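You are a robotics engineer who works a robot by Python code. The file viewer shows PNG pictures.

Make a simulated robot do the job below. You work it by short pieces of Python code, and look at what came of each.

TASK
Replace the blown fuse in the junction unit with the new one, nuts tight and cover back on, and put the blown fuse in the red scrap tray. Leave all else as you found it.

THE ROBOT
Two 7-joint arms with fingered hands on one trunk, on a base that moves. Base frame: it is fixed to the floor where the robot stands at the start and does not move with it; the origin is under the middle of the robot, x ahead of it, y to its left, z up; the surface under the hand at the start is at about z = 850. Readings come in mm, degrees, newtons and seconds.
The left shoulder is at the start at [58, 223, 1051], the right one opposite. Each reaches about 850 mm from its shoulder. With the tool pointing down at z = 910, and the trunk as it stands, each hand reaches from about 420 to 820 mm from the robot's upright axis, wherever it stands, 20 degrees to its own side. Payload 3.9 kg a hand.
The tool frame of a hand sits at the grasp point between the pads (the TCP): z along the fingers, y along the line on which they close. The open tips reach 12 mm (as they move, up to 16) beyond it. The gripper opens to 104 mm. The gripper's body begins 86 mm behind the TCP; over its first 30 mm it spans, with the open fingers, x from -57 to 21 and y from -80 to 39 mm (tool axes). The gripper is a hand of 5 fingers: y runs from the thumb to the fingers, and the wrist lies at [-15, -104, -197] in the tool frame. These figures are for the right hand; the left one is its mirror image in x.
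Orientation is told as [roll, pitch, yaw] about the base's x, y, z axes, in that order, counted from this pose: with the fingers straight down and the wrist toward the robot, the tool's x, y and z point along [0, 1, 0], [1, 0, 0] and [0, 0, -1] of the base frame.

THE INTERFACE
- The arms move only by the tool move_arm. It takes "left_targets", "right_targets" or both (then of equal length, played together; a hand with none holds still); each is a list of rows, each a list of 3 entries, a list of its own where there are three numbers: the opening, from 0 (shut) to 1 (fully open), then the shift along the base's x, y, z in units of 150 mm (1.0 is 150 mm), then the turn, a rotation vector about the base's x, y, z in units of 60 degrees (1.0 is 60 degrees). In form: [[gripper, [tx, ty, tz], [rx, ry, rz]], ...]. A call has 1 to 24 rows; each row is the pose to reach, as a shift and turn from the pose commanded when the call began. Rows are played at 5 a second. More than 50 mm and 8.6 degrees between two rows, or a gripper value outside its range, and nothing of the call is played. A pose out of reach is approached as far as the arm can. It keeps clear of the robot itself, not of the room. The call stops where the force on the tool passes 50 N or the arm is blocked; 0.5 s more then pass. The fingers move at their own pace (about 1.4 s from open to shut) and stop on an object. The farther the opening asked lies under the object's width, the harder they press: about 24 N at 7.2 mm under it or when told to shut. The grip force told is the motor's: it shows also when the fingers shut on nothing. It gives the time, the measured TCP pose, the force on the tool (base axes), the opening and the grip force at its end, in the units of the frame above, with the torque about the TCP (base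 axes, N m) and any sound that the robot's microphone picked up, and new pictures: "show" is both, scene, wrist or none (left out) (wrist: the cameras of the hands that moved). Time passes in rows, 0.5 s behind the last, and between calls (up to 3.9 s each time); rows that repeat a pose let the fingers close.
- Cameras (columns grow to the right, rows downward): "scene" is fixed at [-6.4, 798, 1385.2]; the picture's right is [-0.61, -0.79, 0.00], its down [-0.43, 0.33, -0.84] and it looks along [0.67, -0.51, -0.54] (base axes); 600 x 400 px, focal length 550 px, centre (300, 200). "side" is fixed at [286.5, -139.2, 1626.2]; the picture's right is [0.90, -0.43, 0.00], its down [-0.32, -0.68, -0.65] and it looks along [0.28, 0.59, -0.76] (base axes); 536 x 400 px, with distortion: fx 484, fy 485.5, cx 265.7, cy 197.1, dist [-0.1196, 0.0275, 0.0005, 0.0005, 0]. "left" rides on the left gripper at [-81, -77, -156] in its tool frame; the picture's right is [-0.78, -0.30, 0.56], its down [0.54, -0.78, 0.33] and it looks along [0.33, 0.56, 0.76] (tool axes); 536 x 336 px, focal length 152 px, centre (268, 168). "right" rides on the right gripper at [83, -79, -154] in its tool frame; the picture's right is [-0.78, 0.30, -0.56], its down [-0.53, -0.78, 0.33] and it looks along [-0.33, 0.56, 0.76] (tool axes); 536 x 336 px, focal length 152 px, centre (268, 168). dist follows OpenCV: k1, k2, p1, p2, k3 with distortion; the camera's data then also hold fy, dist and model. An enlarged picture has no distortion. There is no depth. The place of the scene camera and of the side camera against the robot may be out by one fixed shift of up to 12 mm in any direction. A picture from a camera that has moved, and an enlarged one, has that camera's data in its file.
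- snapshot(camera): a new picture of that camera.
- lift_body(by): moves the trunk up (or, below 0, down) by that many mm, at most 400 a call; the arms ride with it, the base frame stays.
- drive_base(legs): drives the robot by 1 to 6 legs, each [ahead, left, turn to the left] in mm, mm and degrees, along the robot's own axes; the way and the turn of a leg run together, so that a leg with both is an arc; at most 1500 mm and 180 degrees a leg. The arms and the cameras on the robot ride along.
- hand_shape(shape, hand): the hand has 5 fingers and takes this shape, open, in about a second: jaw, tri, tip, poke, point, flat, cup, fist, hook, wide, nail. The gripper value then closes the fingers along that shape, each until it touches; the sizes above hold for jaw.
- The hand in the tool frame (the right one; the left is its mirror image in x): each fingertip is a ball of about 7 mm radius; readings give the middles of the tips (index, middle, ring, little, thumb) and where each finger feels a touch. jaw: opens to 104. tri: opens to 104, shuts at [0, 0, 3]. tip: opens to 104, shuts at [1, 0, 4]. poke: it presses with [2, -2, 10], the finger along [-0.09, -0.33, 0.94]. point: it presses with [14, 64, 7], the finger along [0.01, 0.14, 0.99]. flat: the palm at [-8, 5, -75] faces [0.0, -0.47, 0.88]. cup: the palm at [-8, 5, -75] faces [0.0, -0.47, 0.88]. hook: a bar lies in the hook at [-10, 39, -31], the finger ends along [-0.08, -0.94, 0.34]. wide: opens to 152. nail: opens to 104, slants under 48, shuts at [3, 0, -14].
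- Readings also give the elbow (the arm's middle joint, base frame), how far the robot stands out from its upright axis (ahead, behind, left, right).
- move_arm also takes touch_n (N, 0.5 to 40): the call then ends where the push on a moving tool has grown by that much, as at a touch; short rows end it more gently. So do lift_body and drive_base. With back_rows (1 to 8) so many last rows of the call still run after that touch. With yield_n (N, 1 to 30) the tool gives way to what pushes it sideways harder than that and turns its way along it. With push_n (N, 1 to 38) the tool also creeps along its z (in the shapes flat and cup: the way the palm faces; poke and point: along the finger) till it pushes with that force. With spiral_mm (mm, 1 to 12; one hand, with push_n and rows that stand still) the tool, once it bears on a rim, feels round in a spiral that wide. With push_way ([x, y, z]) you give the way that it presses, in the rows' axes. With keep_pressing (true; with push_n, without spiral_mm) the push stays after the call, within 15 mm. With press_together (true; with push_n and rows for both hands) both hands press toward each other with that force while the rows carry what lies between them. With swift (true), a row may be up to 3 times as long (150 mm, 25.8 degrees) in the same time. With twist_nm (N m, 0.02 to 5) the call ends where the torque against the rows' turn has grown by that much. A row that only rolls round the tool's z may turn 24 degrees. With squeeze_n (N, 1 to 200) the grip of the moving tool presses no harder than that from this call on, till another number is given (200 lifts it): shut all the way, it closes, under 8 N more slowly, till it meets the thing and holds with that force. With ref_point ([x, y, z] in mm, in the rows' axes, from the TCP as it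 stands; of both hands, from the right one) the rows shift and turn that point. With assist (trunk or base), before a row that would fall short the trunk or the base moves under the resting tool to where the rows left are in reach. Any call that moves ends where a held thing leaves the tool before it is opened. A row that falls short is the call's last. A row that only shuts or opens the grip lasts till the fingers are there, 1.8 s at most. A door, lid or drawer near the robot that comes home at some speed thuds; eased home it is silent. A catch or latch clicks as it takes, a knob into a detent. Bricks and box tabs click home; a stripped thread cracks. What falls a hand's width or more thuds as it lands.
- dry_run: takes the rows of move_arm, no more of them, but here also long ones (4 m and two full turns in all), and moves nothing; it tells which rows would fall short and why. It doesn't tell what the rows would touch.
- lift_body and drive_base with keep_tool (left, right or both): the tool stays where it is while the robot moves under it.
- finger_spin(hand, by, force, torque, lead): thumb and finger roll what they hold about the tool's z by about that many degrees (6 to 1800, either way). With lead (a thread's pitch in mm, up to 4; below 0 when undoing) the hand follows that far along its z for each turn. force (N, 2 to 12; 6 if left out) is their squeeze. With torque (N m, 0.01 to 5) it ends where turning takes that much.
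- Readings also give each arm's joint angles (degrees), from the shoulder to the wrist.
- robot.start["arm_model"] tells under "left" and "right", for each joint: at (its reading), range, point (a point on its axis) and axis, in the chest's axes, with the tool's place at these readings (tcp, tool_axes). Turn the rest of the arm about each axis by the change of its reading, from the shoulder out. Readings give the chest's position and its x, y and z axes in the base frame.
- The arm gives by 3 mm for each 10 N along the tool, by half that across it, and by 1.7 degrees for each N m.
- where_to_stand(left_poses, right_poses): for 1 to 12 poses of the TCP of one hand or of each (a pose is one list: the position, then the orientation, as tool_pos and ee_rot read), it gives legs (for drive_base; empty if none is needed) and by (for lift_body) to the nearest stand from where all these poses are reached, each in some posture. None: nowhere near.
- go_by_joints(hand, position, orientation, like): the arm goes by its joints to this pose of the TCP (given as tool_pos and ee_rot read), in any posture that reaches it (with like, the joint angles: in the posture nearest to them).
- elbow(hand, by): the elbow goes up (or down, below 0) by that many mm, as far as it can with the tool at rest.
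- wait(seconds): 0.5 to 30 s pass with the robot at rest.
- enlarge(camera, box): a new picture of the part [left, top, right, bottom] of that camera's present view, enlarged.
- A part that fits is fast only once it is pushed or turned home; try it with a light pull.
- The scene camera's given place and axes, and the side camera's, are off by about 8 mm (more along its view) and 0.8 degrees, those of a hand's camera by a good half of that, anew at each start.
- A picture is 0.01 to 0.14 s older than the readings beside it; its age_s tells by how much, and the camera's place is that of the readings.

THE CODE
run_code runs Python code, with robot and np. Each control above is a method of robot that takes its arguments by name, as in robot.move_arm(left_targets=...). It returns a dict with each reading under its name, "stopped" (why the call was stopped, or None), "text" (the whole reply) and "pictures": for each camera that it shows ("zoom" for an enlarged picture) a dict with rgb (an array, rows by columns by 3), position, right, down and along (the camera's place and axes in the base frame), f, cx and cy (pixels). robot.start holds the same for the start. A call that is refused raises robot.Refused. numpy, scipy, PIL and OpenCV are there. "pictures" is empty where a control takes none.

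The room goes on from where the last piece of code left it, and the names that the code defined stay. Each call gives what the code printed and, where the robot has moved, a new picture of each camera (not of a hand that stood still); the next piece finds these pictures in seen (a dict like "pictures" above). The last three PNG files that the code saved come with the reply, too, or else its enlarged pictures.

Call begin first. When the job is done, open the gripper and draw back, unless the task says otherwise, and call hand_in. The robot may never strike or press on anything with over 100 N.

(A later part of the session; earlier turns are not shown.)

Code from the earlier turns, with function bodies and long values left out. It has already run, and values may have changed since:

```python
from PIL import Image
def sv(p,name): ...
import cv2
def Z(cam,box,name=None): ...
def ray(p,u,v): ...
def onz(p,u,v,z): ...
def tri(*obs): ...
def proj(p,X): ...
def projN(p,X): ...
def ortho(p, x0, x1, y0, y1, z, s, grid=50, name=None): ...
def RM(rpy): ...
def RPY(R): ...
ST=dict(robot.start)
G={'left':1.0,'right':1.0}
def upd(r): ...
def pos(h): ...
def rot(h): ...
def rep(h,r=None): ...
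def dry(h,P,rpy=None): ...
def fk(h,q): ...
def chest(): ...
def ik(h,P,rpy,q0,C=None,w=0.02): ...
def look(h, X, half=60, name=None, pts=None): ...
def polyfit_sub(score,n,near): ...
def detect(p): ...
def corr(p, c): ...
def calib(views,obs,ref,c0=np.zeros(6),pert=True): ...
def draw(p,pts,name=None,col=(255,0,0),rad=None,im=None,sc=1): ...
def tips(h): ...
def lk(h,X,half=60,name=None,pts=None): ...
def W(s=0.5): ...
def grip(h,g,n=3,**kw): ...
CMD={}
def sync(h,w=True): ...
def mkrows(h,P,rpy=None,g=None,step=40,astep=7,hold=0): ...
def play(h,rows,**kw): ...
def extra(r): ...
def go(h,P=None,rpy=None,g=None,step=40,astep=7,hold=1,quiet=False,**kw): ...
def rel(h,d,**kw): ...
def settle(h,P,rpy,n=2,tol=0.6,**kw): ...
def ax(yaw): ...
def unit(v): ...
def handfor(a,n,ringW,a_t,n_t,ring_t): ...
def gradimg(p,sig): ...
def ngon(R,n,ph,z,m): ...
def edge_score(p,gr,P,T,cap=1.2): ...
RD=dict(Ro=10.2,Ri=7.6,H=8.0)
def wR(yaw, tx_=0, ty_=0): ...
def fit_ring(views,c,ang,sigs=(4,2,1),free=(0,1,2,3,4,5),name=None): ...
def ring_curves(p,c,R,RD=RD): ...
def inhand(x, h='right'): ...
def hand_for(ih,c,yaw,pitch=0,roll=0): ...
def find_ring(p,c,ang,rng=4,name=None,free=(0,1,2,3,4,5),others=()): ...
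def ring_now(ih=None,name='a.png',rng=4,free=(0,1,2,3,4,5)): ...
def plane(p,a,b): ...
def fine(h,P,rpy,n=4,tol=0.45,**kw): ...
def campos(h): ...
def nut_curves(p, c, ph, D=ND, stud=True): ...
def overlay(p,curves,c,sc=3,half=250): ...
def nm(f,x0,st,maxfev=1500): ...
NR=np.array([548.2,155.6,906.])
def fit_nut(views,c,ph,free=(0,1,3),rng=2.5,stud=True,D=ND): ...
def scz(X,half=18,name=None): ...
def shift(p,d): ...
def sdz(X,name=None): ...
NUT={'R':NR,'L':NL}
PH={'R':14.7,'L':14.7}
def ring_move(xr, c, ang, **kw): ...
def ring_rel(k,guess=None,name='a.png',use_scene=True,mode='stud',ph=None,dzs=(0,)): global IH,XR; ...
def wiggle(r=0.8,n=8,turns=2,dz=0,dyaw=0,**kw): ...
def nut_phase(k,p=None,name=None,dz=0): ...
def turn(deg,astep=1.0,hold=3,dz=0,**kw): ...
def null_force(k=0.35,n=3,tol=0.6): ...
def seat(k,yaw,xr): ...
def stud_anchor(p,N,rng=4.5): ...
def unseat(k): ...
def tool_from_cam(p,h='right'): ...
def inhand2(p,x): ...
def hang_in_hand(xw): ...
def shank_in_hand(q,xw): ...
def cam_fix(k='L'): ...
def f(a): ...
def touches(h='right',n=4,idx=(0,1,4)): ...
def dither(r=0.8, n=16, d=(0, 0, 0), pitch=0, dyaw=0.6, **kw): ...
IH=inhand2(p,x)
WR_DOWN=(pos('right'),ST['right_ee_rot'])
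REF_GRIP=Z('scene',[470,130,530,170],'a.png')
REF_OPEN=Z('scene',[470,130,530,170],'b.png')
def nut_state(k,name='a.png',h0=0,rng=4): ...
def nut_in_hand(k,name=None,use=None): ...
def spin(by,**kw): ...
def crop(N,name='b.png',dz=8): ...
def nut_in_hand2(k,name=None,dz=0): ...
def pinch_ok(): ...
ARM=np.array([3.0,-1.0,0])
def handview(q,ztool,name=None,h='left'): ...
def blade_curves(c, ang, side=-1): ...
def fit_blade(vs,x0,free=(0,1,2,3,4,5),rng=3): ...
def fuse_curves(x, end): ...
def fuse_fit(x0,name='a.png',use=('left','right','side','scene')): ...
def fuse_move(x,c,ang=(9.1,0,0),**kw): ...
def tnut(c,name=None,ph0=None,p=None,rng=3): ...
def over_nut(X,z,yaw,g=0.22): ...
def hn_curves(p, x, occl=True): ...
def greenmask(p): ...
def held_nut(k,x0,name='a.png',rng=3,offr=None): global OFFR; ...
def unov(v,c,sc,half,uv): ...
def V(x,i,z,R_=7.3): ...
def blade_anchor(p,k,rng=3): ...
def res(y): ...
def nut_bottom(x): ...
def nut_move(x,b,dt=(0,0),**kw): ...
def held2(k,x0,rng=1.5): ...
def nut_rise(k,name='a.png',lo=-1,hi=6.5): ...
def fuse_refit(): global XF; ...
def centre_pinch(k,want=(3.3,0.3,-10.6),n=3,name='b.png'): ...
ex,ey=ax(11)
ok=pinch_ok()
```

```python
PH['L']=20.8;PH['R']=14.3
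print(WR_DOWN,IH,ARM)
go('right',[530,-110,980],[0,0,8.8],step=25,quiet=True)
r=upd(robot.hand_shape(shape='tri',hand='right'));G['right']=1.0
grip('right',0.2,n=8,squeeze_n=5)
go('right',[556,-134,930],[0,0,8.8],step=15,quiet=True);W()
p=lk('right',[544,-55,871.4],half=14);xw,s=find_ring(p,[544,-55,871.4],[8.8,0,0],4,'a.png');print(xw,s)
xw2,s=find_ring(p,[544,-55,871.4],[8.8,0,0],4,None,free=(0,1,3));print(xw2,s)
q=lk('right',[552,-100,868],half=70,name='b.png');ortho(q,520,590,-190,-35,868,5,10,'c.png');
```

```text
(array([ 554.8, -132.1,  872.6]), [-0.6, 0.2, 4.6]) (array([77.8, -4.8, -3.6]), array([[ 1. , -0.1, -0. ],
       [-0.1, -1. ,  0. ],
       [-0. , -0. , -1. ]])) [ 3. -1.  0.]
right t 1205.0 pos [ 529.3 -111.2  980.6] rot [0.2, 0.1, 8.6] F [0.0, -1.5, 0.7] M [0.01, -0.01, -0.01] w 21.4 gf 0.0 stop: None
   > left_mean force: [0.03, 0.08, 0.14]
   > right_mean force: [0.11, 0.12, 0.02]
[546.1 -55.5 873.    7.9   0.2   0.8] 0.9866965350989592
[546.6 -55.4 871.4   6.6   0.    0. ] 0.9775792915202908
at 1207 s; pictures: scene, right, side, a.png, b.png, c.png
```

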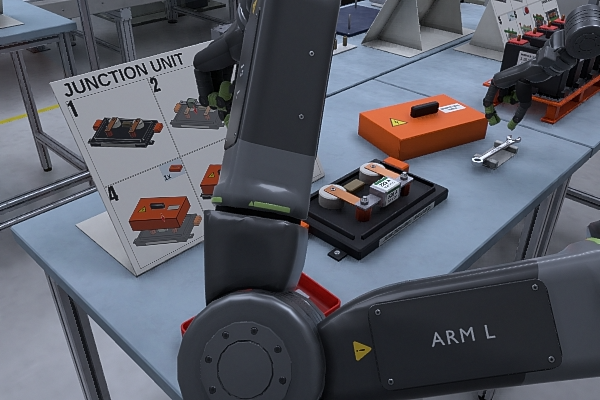

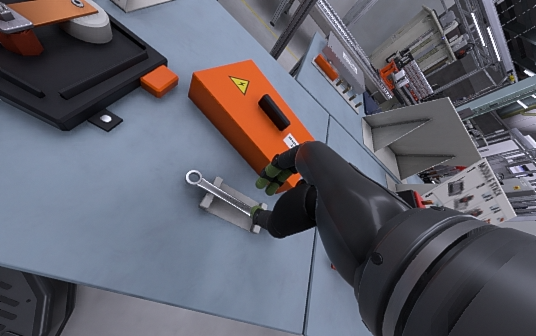

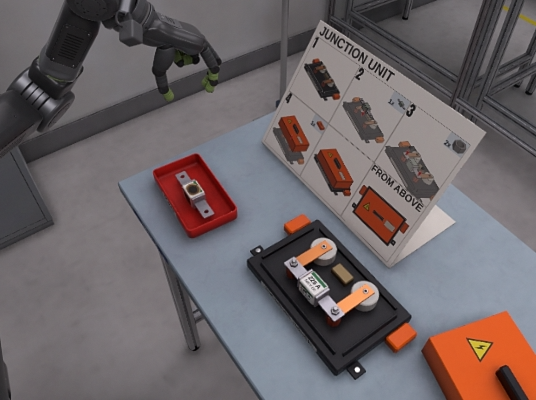

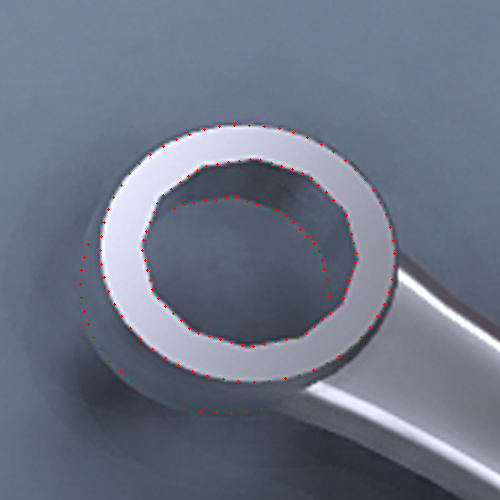

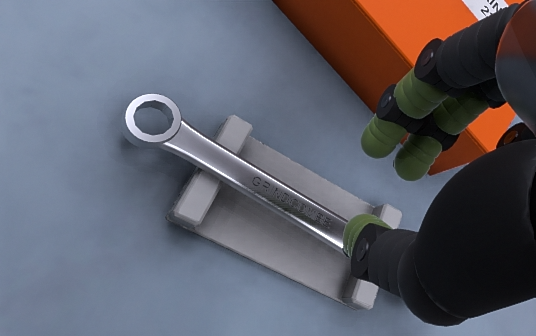

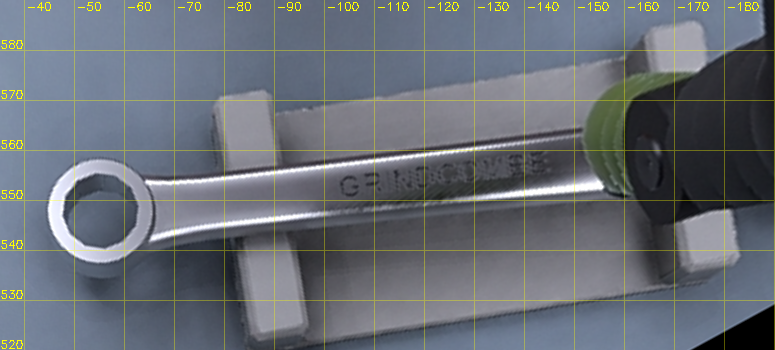

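```python
YW=6.3;ex,ey=ax(YW)
WP=np.r_[(np.array([546.4,-55.5,0])-80.5*ex)[:2],872]
print(WP)
settle('right',WP+[0,0,14],[0,0,YW],step=12,touch_n=3)
settle('right',WP,[0,0,YW],step=3,touch_n=2,n=3,tol=0.7)
p=lk('right',[546,-55,871.4],half=14);xw,s=find_ring(p,[546.4,-55.5,871.4],[YW,0,0],3,None);print(xw,s,inhand2(p,xw)[0],inhand(xw)[0])
xw2,s=find_ring(p,[546.4,-55.5,871.4],[YW,0,0],3,None,free=(0,1,3));print(xw2,s,inhand2(p,xw2)[0])
cur=Z('scene',[470,130,530,170])
def g_(a): return a['rgb'] if isinstance(a,dict) else a
Image.fromarray(np.hstack([g_(REF_OPEN),cur['rgb']])).save('a.png')
q=lk('right',WP+[0,20,-4],half=50,name='b.png');print(ST['right_fingertips'])
```

```text
[ 555.2 -135.5  872. ]
right t 1211.3 pos [ 554.8 -136.6  886.9] rot [0.1, -0.2, 6.0] F [-2.0, 0.1, 0.6] M [0.02, 0.05, 0.02] w 21.4 gf 0.1 stop: None
right t 1216.0 pos [ 554.9 -136.2  873. ] rot [-0.2, 0.2, 6.5] F [0.7, 0.0, -0.8] M [0.01, -0.02, -0.03] w 21.4 gf 0.1 stop: None
[545.6 -54.7 871.8   6.    0.1   0.8] 0.9216525760365146 [81.6  0.9  0.7] [82.1  0.   0.9]
[545.8 -54.6 871.4   6.2   0.    0. ] 0.9118816679388221 [81.6  1.1  1. ]
[[8.3, 16.8, 3.7], [-9.2, 16.6, 3.7], [-25.0, -6.6, -55.3], [-35.8, -8.4, -61.1], [0.0, -18.1, 2.7]]
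at 1216 s; pictures: scene, right, side, a.png, b.png
```

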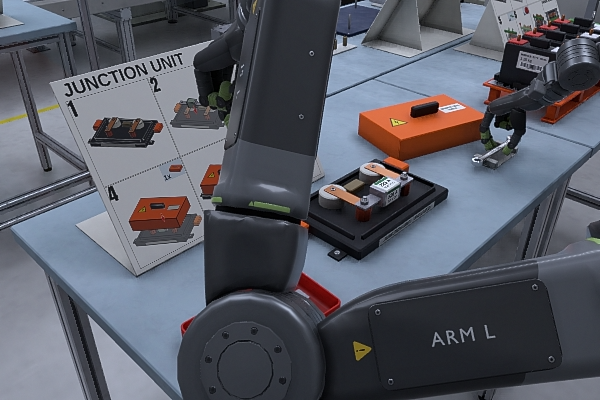

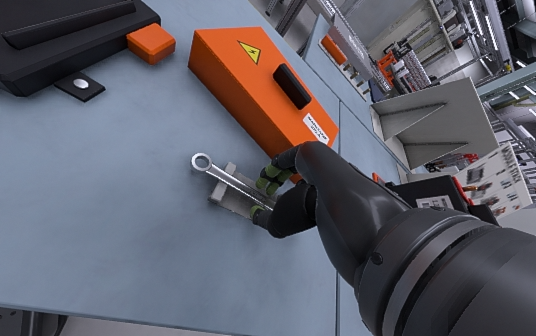

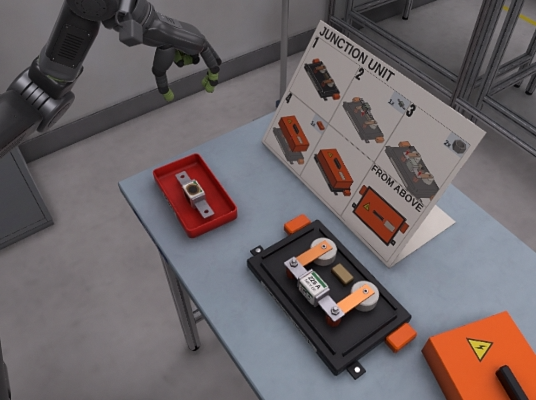

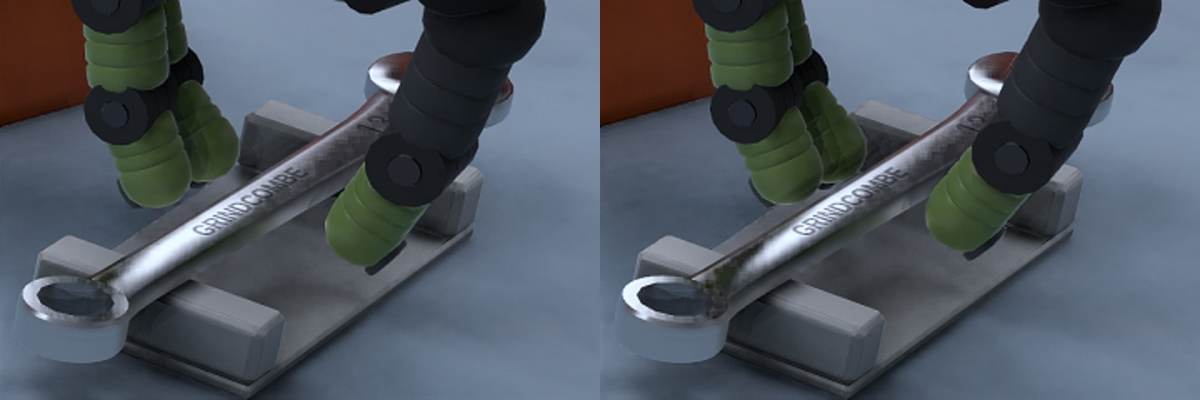

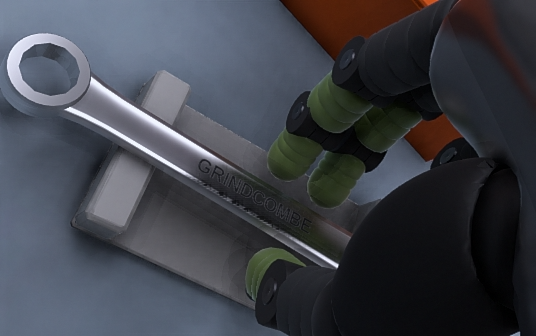

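```python
rel('right',[0.3,0,-0.8],step=1,quiet=True,hold=2);W();rep('right')
p=lk('right',[546,-55,871.4],half=14);xw2,s=find_ring(p,[546,-55,871.4],[YW,0,0],3,None,free=(0,1,3));v=inhand2(p,xw2)[0];print(xw2,s,v)
if -0.5<v[2]<0.9:
    grip('right',0.0,n=5,squeeze_n=5);touches(n=2)
    p=lk('right',[546,-55,871.4],half=14);xw,s=find_ring(p,[546,-55,871.4],[YW,0,0],4,'b.png');print(xw,s,inhand2(p,xw)[0])
    cur=Z('scene',[470,130,530,170]);Image.fromarray(np.hstack([g_(REF_GRIP),cur['rgb']])).save('a.png')
```

```text
right t 1217.2 pos [ 554.7 -135.6  871.3] rot [-0.2, 0.2, 6.5] F [0.4, 0.2, 0.4] M [-0.03, 0.01, 0.02] w 21.4 gf 0.1 stop: None
[546.5 -54.2 871.4   7.2   0.    0. ] 0.8743496769770847 [82.1  1.4  1.1]
at 1217 s; pictures: scene, side, 1416_zoom.png
```

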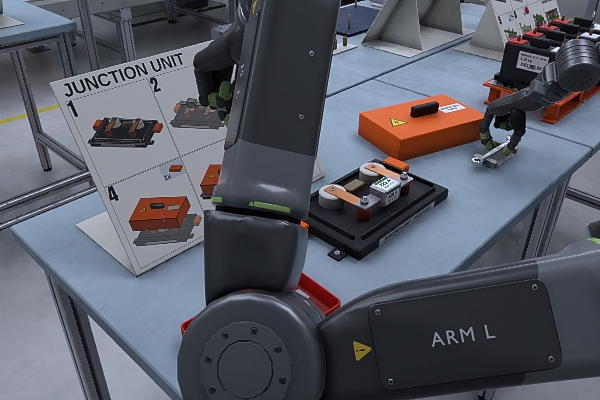

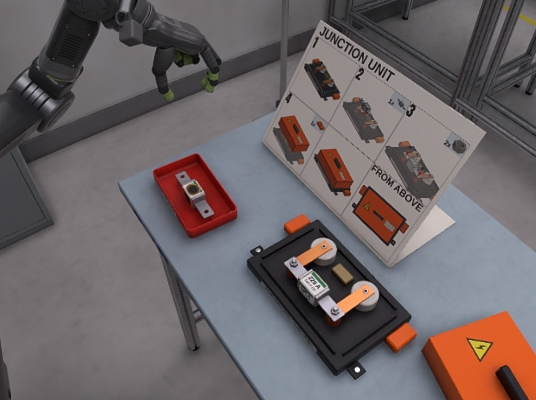

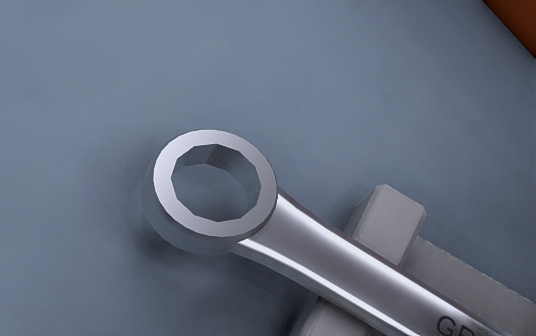

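```python
cur2=Z('scene',[470,130,530,170])
def tshift(a,b,box):
    A=cv2.cvtColor(g_(a),cv2.COLOR_RGB2GRAY).astype('f4');B=cv2.cvtColor(g_(b),cv2.COLOR_RGB2GRAY).astype('f4')
    T=A[box[1]:box[3],box[0]:box[2]];m=cv2.matchTemplate(B,T,cv2.TM_CCOEFF_NORMED);_,v,_,l=cv2.minMaxLoc(m);return l[0]-box[0],l[1]-box[1],round(v,2)
print('finger',tshift(cur,cur2,(100,80,220,210)),'thumb',tshift(cur,cur2,(320,120,440,260)),'rest',tshift(cur,cur2,(20,240,290,390)))
print('ref finger',tshift(REF_OPEN,cur2,(85,80,195,210)),'thumb',tshift(REF_OPEN,cur2,(320,130,440,275)),'rest',tshift(REF_OPEN,cur2,(20,240,290,390)))
zs=[]
for i in range(5): W();zs.append(pos('right'))
print(np.mean(zs,0),np.std(zs,0))
Image.fromarray(np.hstack([g_(REF_GRIP),cur2['rgb']])).save('a.png')
```

```text
finger (-3, 5, 0.96) thumb (-2, 2, 0.93) rest (0, 0, 0.99)
ref finger (22, 2, 0.88) thumb (4, -2, 0.83) rest (1, 0, 0.83)
[ 555. -135.  871.] [0. 0. 0.]
at 1220 s; pictures: scene, side, a.png
```

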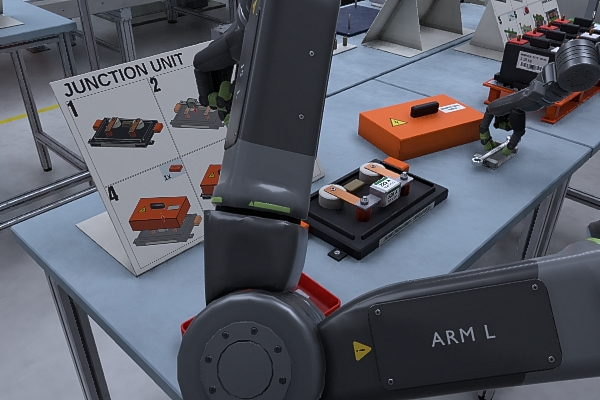

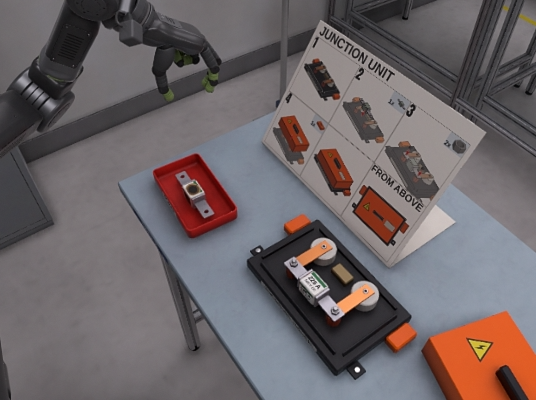

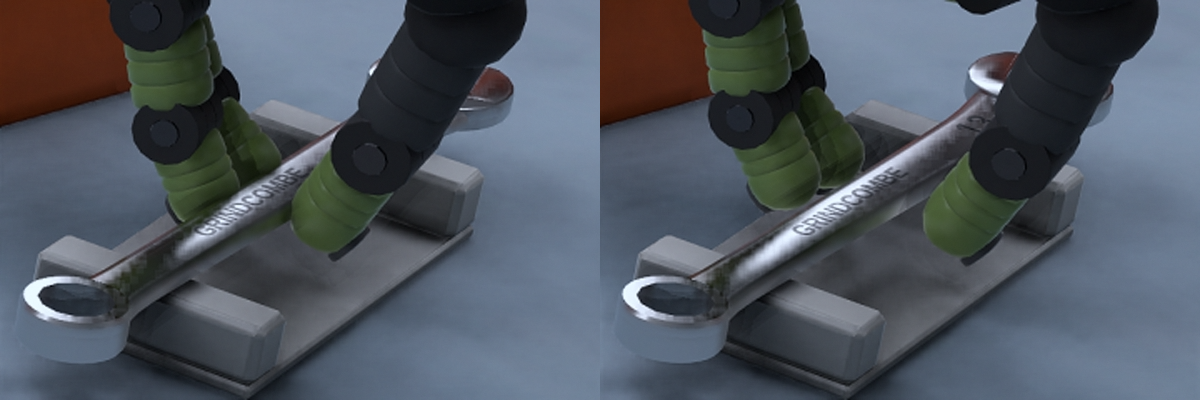

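```python
grip('right',0.0,n=5,squeeze_n=5);touches(n=2)
p=lk('right',[546,-55,871.4],half=14);xw,s=find_ring(p,[546,-55,871.4],[YW,0,0],4,'b.png');print(xw,s,inhand2(p,xw)[0])
cur=Z('scene',[470,130,530,170]);Image.fromarray(np.hstack([g_(REF_GRIP),cur['rgb']])).save('a.png')
```

```text
right t 1221.4 pos [ 554.7 -135.2  871.2] rot [-0.2, 0.2, 6.6] F [0.0, -0.4, -0.5] M [-0.01, -0.01, 0.01] w 10.7 gf 5.3 stop: None
   > left_mean force: [-0.18, -0.11, -0.15]
   > right_mean force: [0.13, -0.27, 0.04]
   > right_touch: [[7.9, 5.5, 3.3], [-8.1, 6.5, 3.9], -, -, [0.0, -7.4, 3.6]]
touch [[8.0, 5.7, 2.8], [-8.0, 5.9, 3.8], [0.6, -7.6, 3.0]] F [0.  0.2 0.1] w 10.8 gf 4.9
[548.3 -54.3 872.3   6.8   0.2   1.1] 0.9088434932975232 [81.6  1.5 -1. ]
at 1222 s; pictures: scene, right, side, b.png, a.png
```

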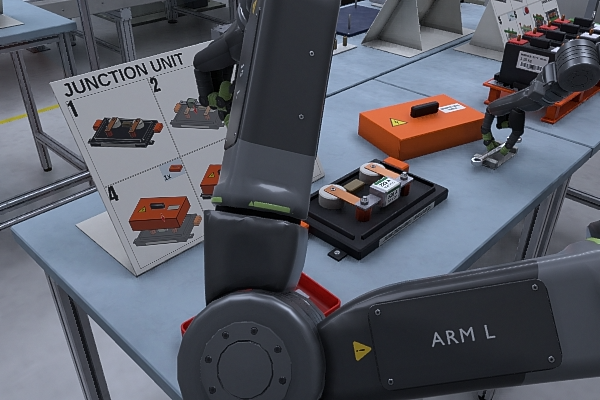

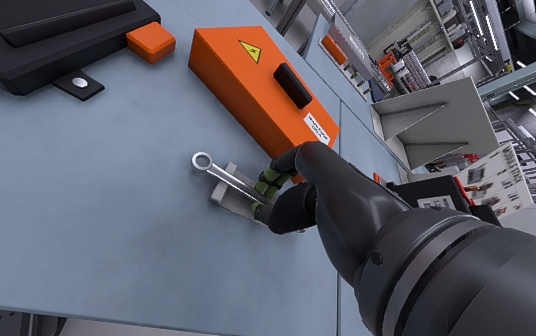

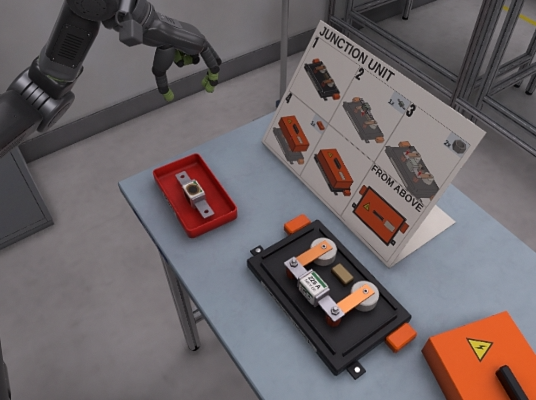

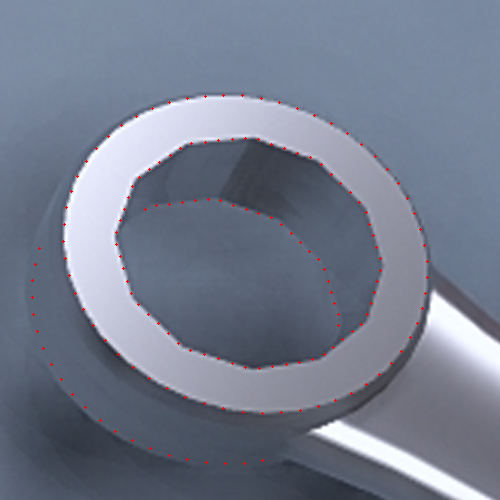

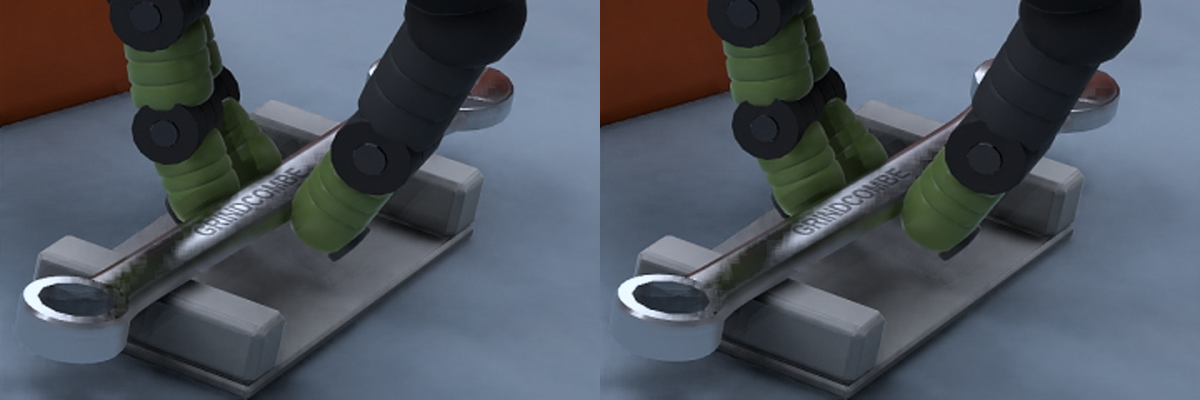

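```python
WR_PICK=(pos('right').copy(),list(ST['right_ee_rot']));PICK_GRIP=cur
IH=inhand2(p,xw)
grip('right',0.0,n=3,squeeze_n=8)
rel('right',[0,0,6],step=2,quiet=True);W()
x,p=ring_now(IH,None);IH=inhand2(p,x)
if abs(x[5])<6 and abs(x[4])<4:
    rel('right',[0,0,60],step=10,quiet=True);W();touches(n=2)
    x,p=ring_now(IH,'a.png');IH=inhand2(p,x);print(IH[0])
```

```text
right t 1223.1 pos [ 554.7 -135.3  871.2] rot [-0.2, 0.2, 6.6] F [-0.1, 0.1, 0.2] M [0.04, -0.01, 0.03] w 9.8 gf 8.2 stop: None
   > left_mean force: [0.56, -0.05, 0.06]
   > right_mean force: [0.41, -0.11, -0.18]
   > right_touch: [[8.8, 5.8, 2.8], [-9.3, 6.1, 4.2], -, -, [0.2, -8.4, 2.9]]
ring [547.7 -54.2 880.3   8.4   3.7   2.6] score 0.37 in hand [81.   3.  -3.2]
touch [[9.2, 5.8, 3.7], [-7.6, 5.2, 3.0], [0.1, -7.8, 2.4]] F [-0.1 -0.2 -0.7] w 9.4 gf 8.3
ring [553.2 -53.5 935.7   2.3  -2.5  -1.6] score 1.09 in hand [82.2  7.   2.6]
[81.7  5.5  2.6]
at 1228 s; pictures: scene, right, side, a.png
```

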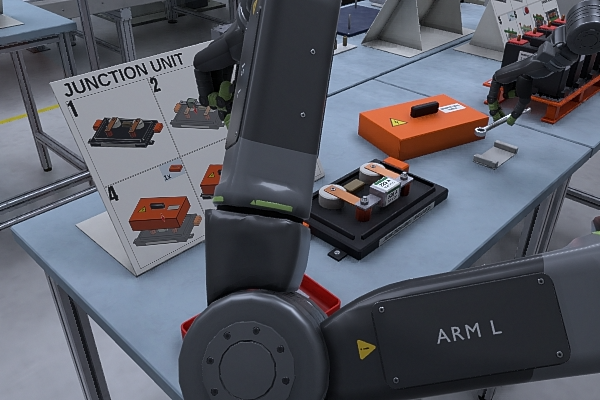

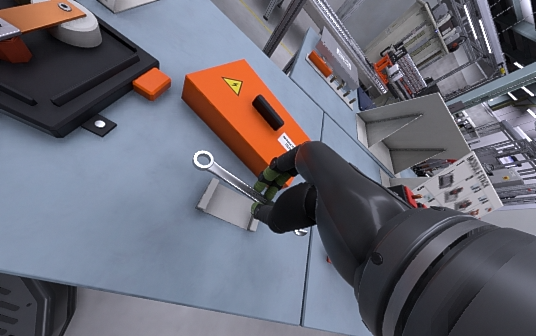

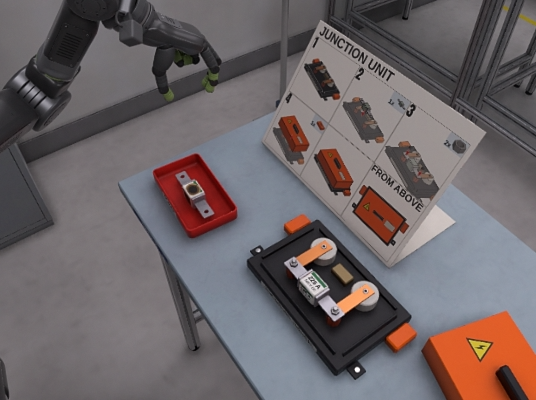

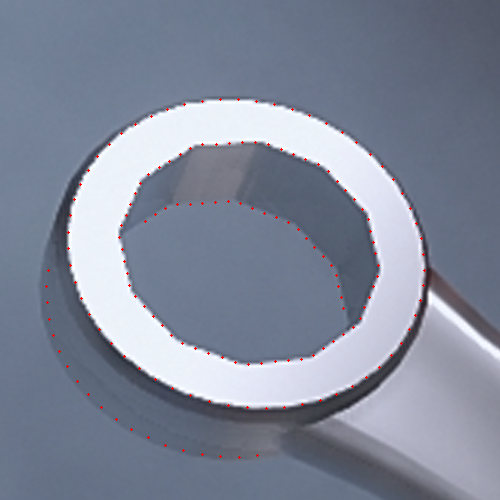

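```python
P,R=hand_for(IH,NR+[0,0,40],14.3)
go('right',P,R,step=15,astep=3,quiet=True);W()
x,p=ring_now(IH,None);IH=inhand2(p,x)
P,R=hand_for(IH,NR+[0,0,20],14.3)
go('right',P,R,step=6,astep=2,quiet=True,touch_n=3);W();rep('right')
xr=ring_rel('R',mode='nut')
```

```text
ring [546.6 154.7 946.1  16.6   0.2   2.7] score 1.28 in hand [81.   5.1  2.8]
right t 1234.7 pos [564.2  77.  925.9] rot [1.8, -0.9, 16.2] F [-0.1, -0.4, -0.7] M [0.0, 0.0, 0.02] w 10.0 gf 7.7 stop: None
ring-nut [-0.66 -1.23 19.02] yaw,pitch,roll [12.9   0.12 -0.1 ] sc 2.46 0.58 off [-0.51  1.27] ih [80.24  5.44  3.49]
at 1235 s; pictures: scene, right, side, a.png
```

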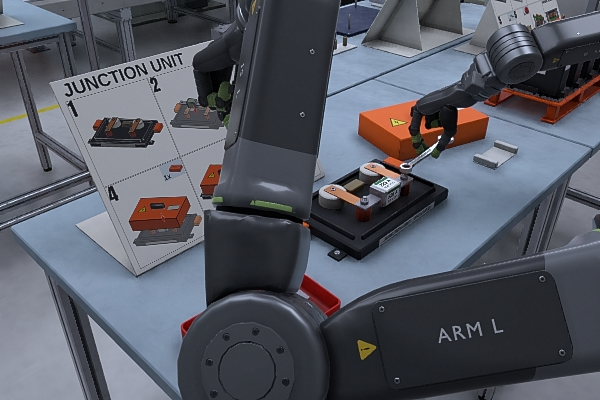

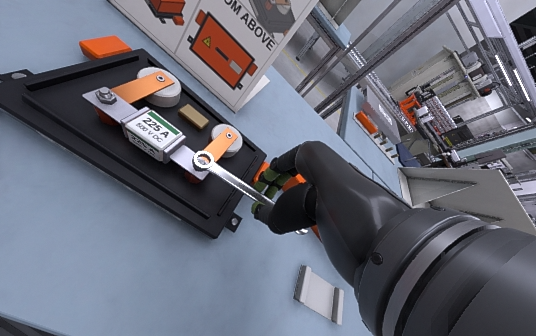

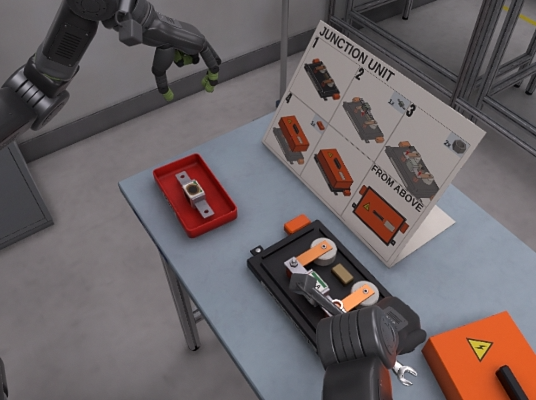

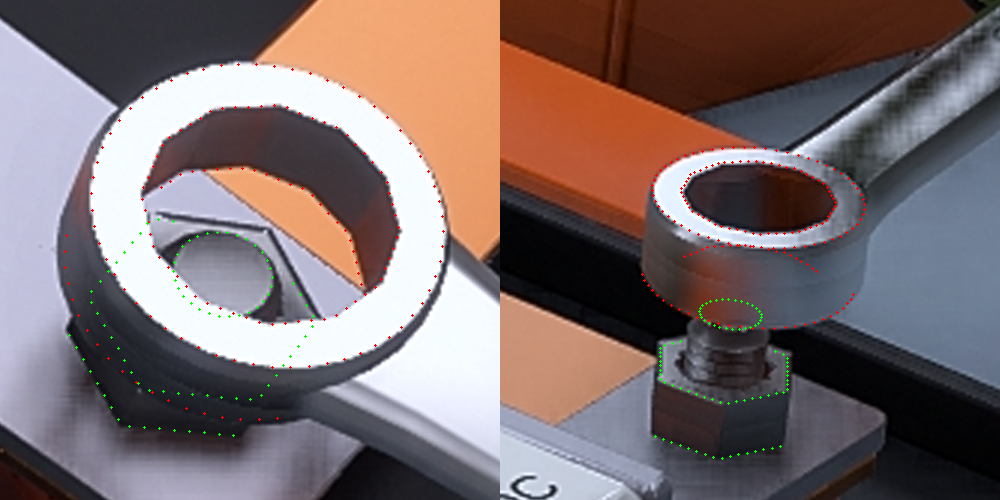

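```python
xr=seat('R',14.3,xr);touches(n=2)
```

```text
ring-nut [-0.34 -0.6  16.72] yaw,pitch,roll [15.48  1.   -0.99] sc 2.00 0.56 off [2.09 0.76] ih [80.45  5.54  1.45]
ring-nut [-0.09 -0.44 11.28] yaw,pitch,roll [14.38  0.2   0.16] sc 2.51 1.64 off [0.98 1.55] ih [81.22  5.84  1.29]
ring-nut [-0.45  0.02  9.57] yaw,pitch,roll [14.96  3.09  0.38] sc 2.32 1.63 off [1.95 2.  ] ih [79.65  7.63 -3.15]
ring-nut [ 0.55 -0.24  9.38] yaw,pitch,roll [12.66  1.41 -1.47] sc 2.47 1.61 off [0.75 1.54] ih [80.26  6.36 -1.37]
right t 1244.3 pos [565.3  78.5 913.7] rot [0.4, 0.2, 15.9] F [0.5, -0.2, -1.3] M [-0.03, -0.02, 0.02] w 10.1 gf 8.0 stop: None
   > right_touch: [[8.7, 5.7, 3.3], [-8.6, 4.3, 4.0], -, -, [-0.7, -8.4, 3.3]]
ring-nut [-1.27 -0.64  9.52] yaw,pitch,roll [14.02  1.67  0.48] sc 2.36 1.67 off [-0.23  1.68] ih [80.31  3.33 -1.17]
ring-nut [0.28 0.2  9.56] yaw,pitch,roll [14.49  2.09 -0.49] sc 2.34 1.63 off [-0.68  1.27] ih [80.99  2.88 -1.6 ]
right t 1248.5 pos [568.2  78.1 911.3] rot [0.3, 0.3, 16.0] F [-0.1, 0.0, -0.6] M [0.0, 0.0, -0.01] w 10.2 gf 7.5 stop: None
   > right_touch: [[9.7, 5.5, 2.6], [-9.4, 4.7, 3.3], -, -, [-0.7, -7.7, 2.7]]
ring-nut [0.66 0.34 9.59] yaw,pitch,roll [14.75  2.4  -1.85] sc 2.32 1.60 off [0.64 0.01] ih [79.88  3.53 -3.99]
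ring-nut [-0.28 -0.94  9.1 ] yaw,pitch,roll [13.6   1.77 -2.7 ] sc 2.30 1.61 off [2.2  0.44] ih [78.76  6.02 -1.62]
right t 1252.8 pos [567.4  77.5 911.4] rot [0.2, 0.2, 15.5] F [-0.4, -0.2, -0.1] M [0.01, -0.01, -0.02] w 10.8 gf 8.1 stop: None
   > right_touch: [[8.3, 5.6, 3.0], [-9.3, 4.2, 3.3], -, -, [-1.0, -8.1, 3.1]]
ring-nut [ 3.05 -0.11  9.52] yaw,pitch,roll [12.61  2.46 -0.56] sc 2.36 1.19 off [ 0.23 -0.34] ih [79.32  5.35 -3.42]
touch [[8.1, 6.0, 3.1], [-9.1, 5.1, 3.2], [0.2, -7.6, 2.9]] F [-0.3  0.1 -0.3] w 10.7 gf 8.4
at 1254 s; pictures: scene, right, side, a.png
```

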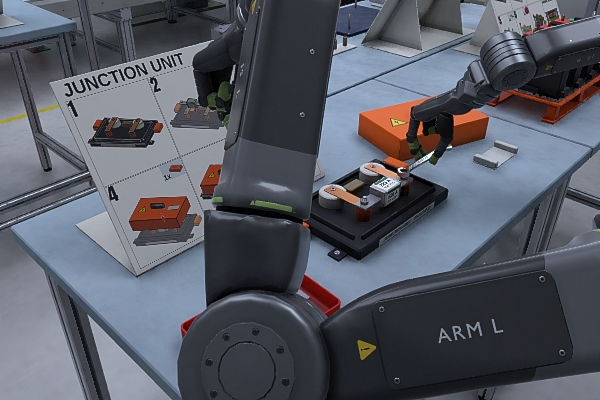

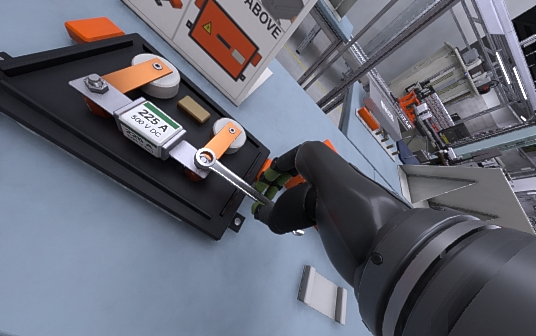

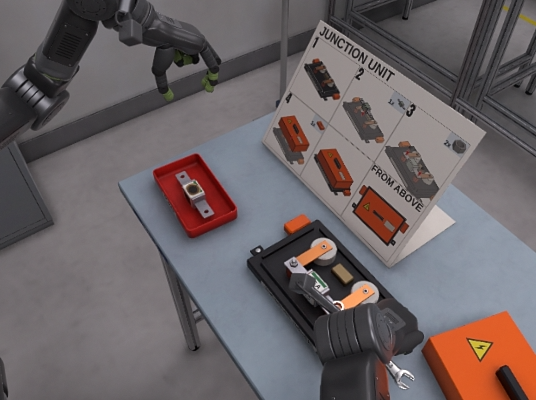

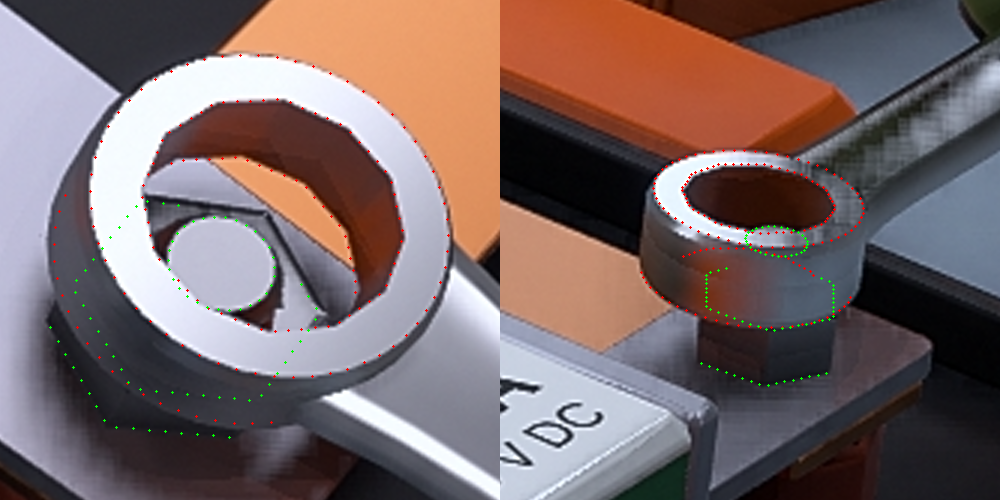

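```python
print(RD)
def ring_centre(k,xr,yaw,gain=0.9,dz=0,pitch=None,roll=0):
    N=NUT[k];bot=xr[:3]-9.4*wR(*xr[3:])[:,2];e=(N-bot)[:2]
    ring_move(xr,xr[:3]+np.r_[e*gain,dz],[yaw,xr[4] if pitch is None else pitch,roll],quiet=True,step=1.0,astep=1)
    return ring_rel(k,dzs=(0,-3))
xr=ring_centre('R',xr,13.8,pitch=1.0,roll=0)
if xr[2]-NR[2]>8.3 and np.abs(xr[:2]-NR[:2]).max()>0.6: xr=ring_centre('R',xr,13.8,gain=0.7)
```

```text
{'Ro': np.float64(10.187804188764893), 'Ri': np.float64(7.479458674764803), 'H': np.float64(9.3825238414327), 'Rw': np.float64(10.308209028324576)}
ring-nut [-2.6  -1.32  9.45] yaw,pitch,roll [13.53  1.   -1.  ] sc 1.99 1.52 off [0.43 2.72] ih [82.32  6.75 -3.84]
ring-nut [-0.07 -0.12  9.54] yaw,pitch,roll [14.17  0.79  2.47] sc 2.23 1.61 off [-0.27  1.19] ih [80.43  4.9  -1.88]
at 1258 s; pictures: scene, side, a.png
```

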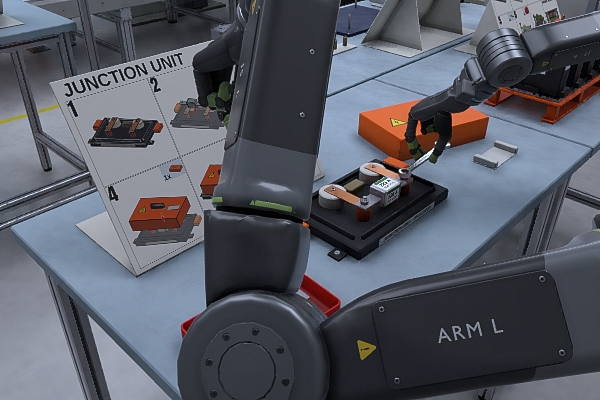

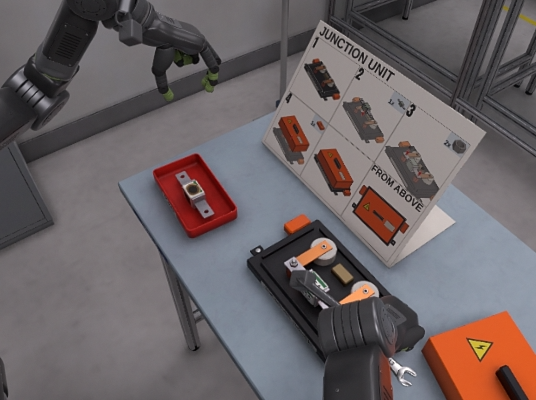

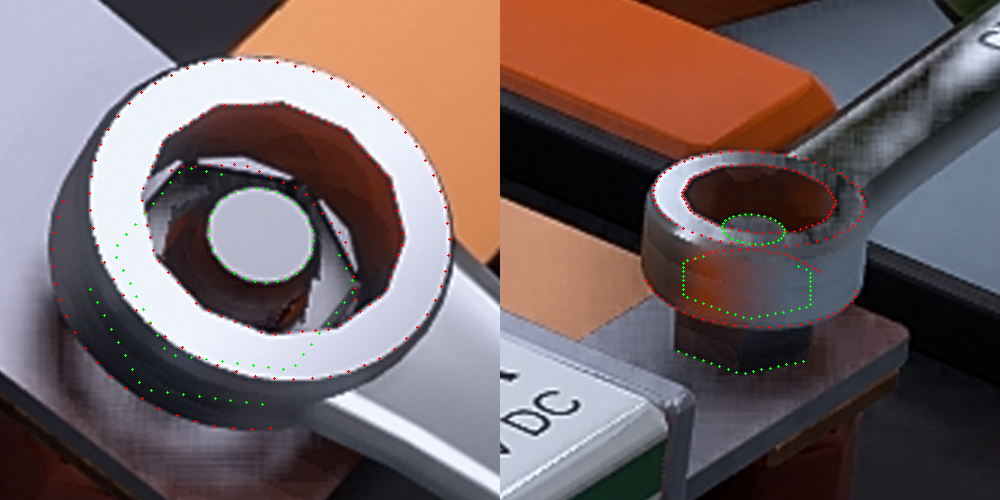

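```python
wiggle(0.3,7,2,dz=-2.0,dyaw=1.2)
xr=ring_rel('R',dzs=(0,-3))
```

```text
right t 1261.0 pos [568.3  78.4 911.2] rot [-0.8, 1.9, 16.9] F [-0.1, 0.3, -0.7] M [0.02, 0.02, 0.0] w 9.2 gf 7.7 stop: None
   > right_touch: [[8.5, 6.1, 4.2], [-7.5, 5.4, 3.4], -, -, [-0.1, -8.0, 2.6]]
ring-nut [1.42 0.35 9.52] yaw,pitch,roll [14.66  3.21  0.57] sc 2.18 1.54 off [-0.24  0.82] ih [80.44  4.44 -5.63]
at 1262 s; pictures: scene, side, a.png
```

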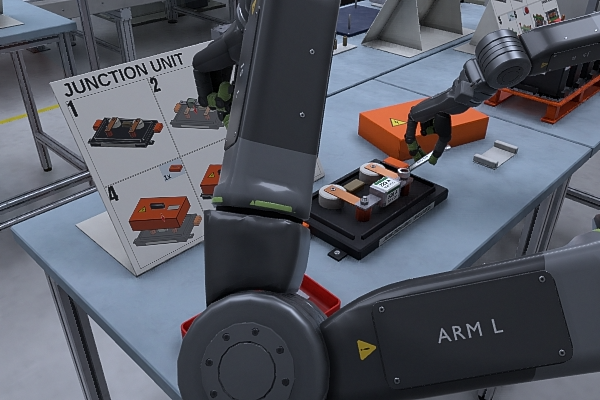

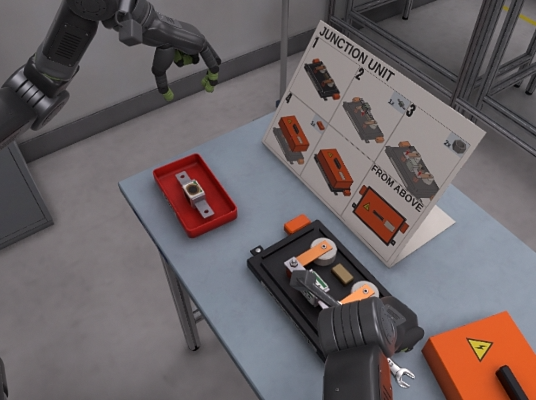

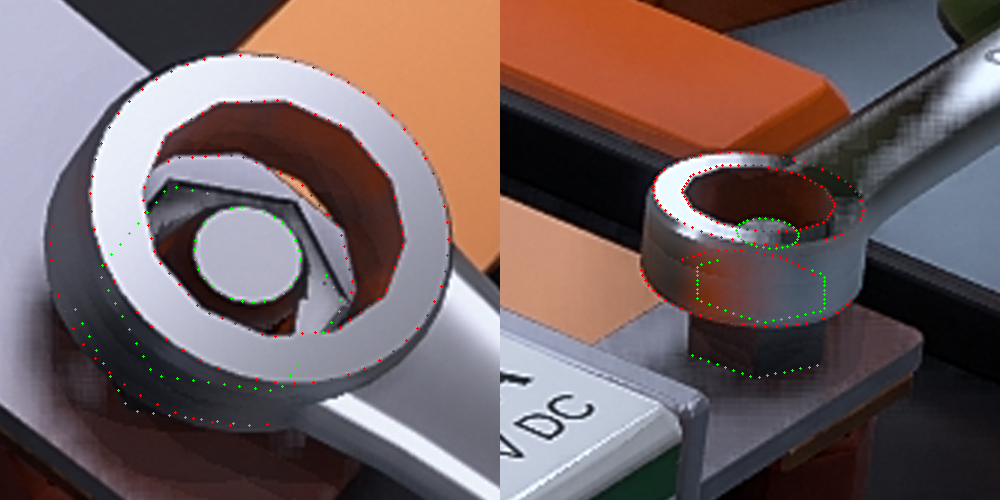

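```python
def ring_goal(k,yaw,pitch,along,bz):
    R=wR(yaw,pitch,0);u=wR(yaw)[:,0]
    return NUT[k]+along*u+[0,0,bz]+9.4*R[:,2]
def ring_rep(k,xr):
    R=wR(*xr[3:]);b=xr[:3]-9.4*R[:,2]-NUT[k];Rz=wR(xr[3]);v=Rz.T@b
    print('   ring bottom: along %.2f lateral %.2f z %.2f'%tuple(v));return v
yawR=14.3
ring_move(xr,ring_goal('R',yawR,7,-1.7,1.5),[yawR,7,0],quiet=True,step=1.5,astep=1)
xr=ring_rel('R',name='b.png');ring_rep('R',xr)
ring_move(xr,ring_goal('R',yawR,7,-1.7,-1.3),[yawR,7,0],quiet=True,step=1.0,astep=1)
xr=ring_rel('R');ring_rep('R',xr);touches(n=1)
```

```text
ring-nut [ 2.15 -1.83  8.85] yaw,pitch,roll [13.2   5.61  2.43] sc 2.24 1.62 off [0.82 1.22] ih [80.56  7.91 -3.02]
   ring bottom: along -1.35 lateral -1.27 z -0.49
ring-nut [ 1.32 -3.05  8.79] yaw,pitch,roll [13.71  7.07  0.73] sc 2.03 1.64 off [-1.21  1.93] ih [81.69  7.18 -4.44]
   ring bottom: along -2.12 lateral -0.44 z -0.53
touch [[9.1, 6.5, 3.9], [-9.1, 4.7, 3.5], [-0.3, -7.2, 3.1]] F [ 0.3  0.2 -0.2] w 8.5 gf 8.2
at 1266 s; pictures: scene, right, side, b.png, a.png
```

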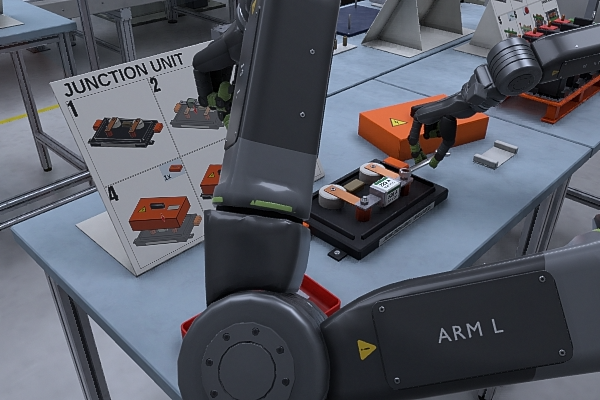

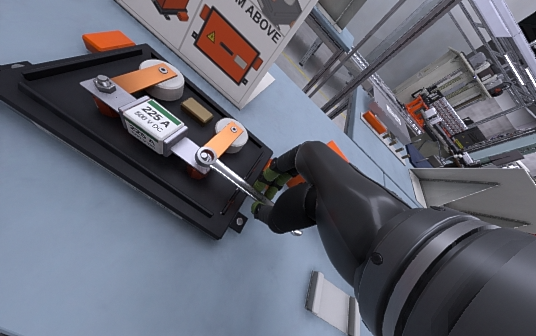

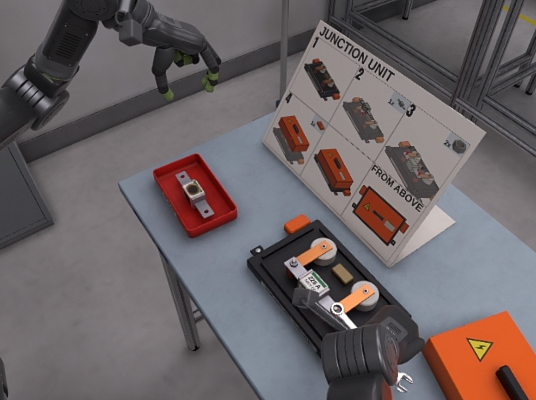

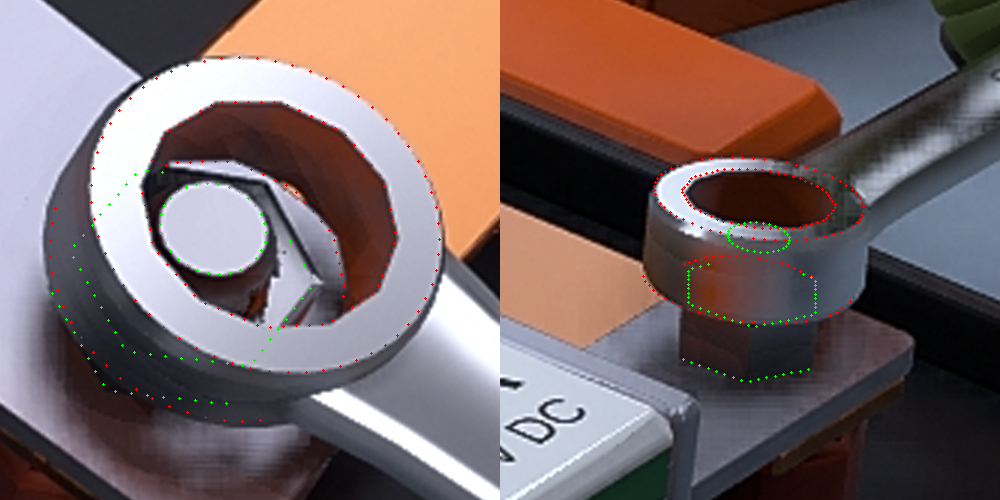

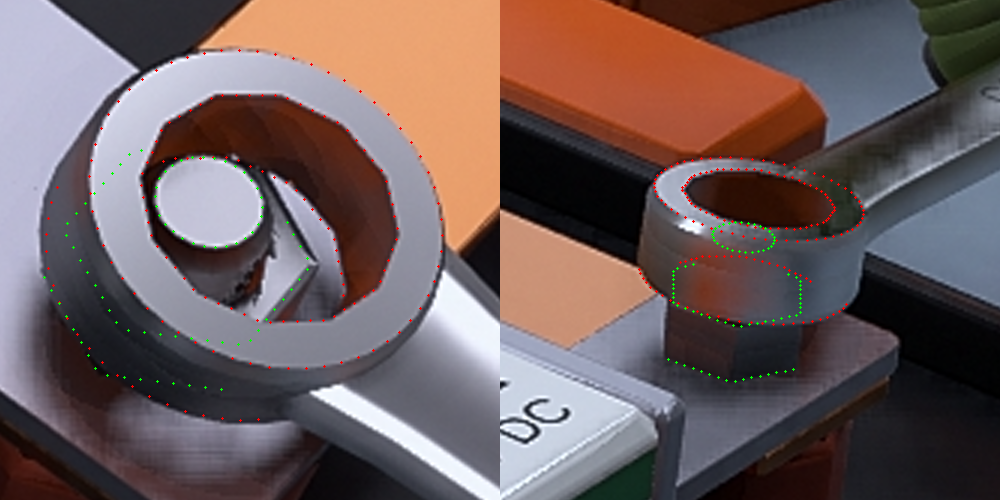

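```python
u=wR(yawR)[:,0];vv=wR(yawR)[:,1]
r=rel('right',2.8*u+0.3*vv+[0,0,-0.5],step=0.4,hold=3,quiet=True);print(r.get('right_mean force'));W()
xr=ring_rel('R',dzs=(0,-2));ring_rep('R',xr);touches(n=1)
```

```text
[0.46, -0.49, -0.87]
ring-nut [-2.62 -1.71 10.15] yaw,pitch,roll [14.25  8.96 -1.12] sc 1.69 1.55 off [-1.02  0.72] ih [79.44  4.26 -5.94]
   ring bottom: along 0.45 lateral 2.78 z 0.86
touch [[9.4, 6.3, 3.9], [-8.0, 5.2, 3.0], [-0.2, -7.5, 3.0]] F [ 0.1  0.1 -0.6] w 9.8 gf 7.6
at 1269 s; pictures: scene, side, a.png
```

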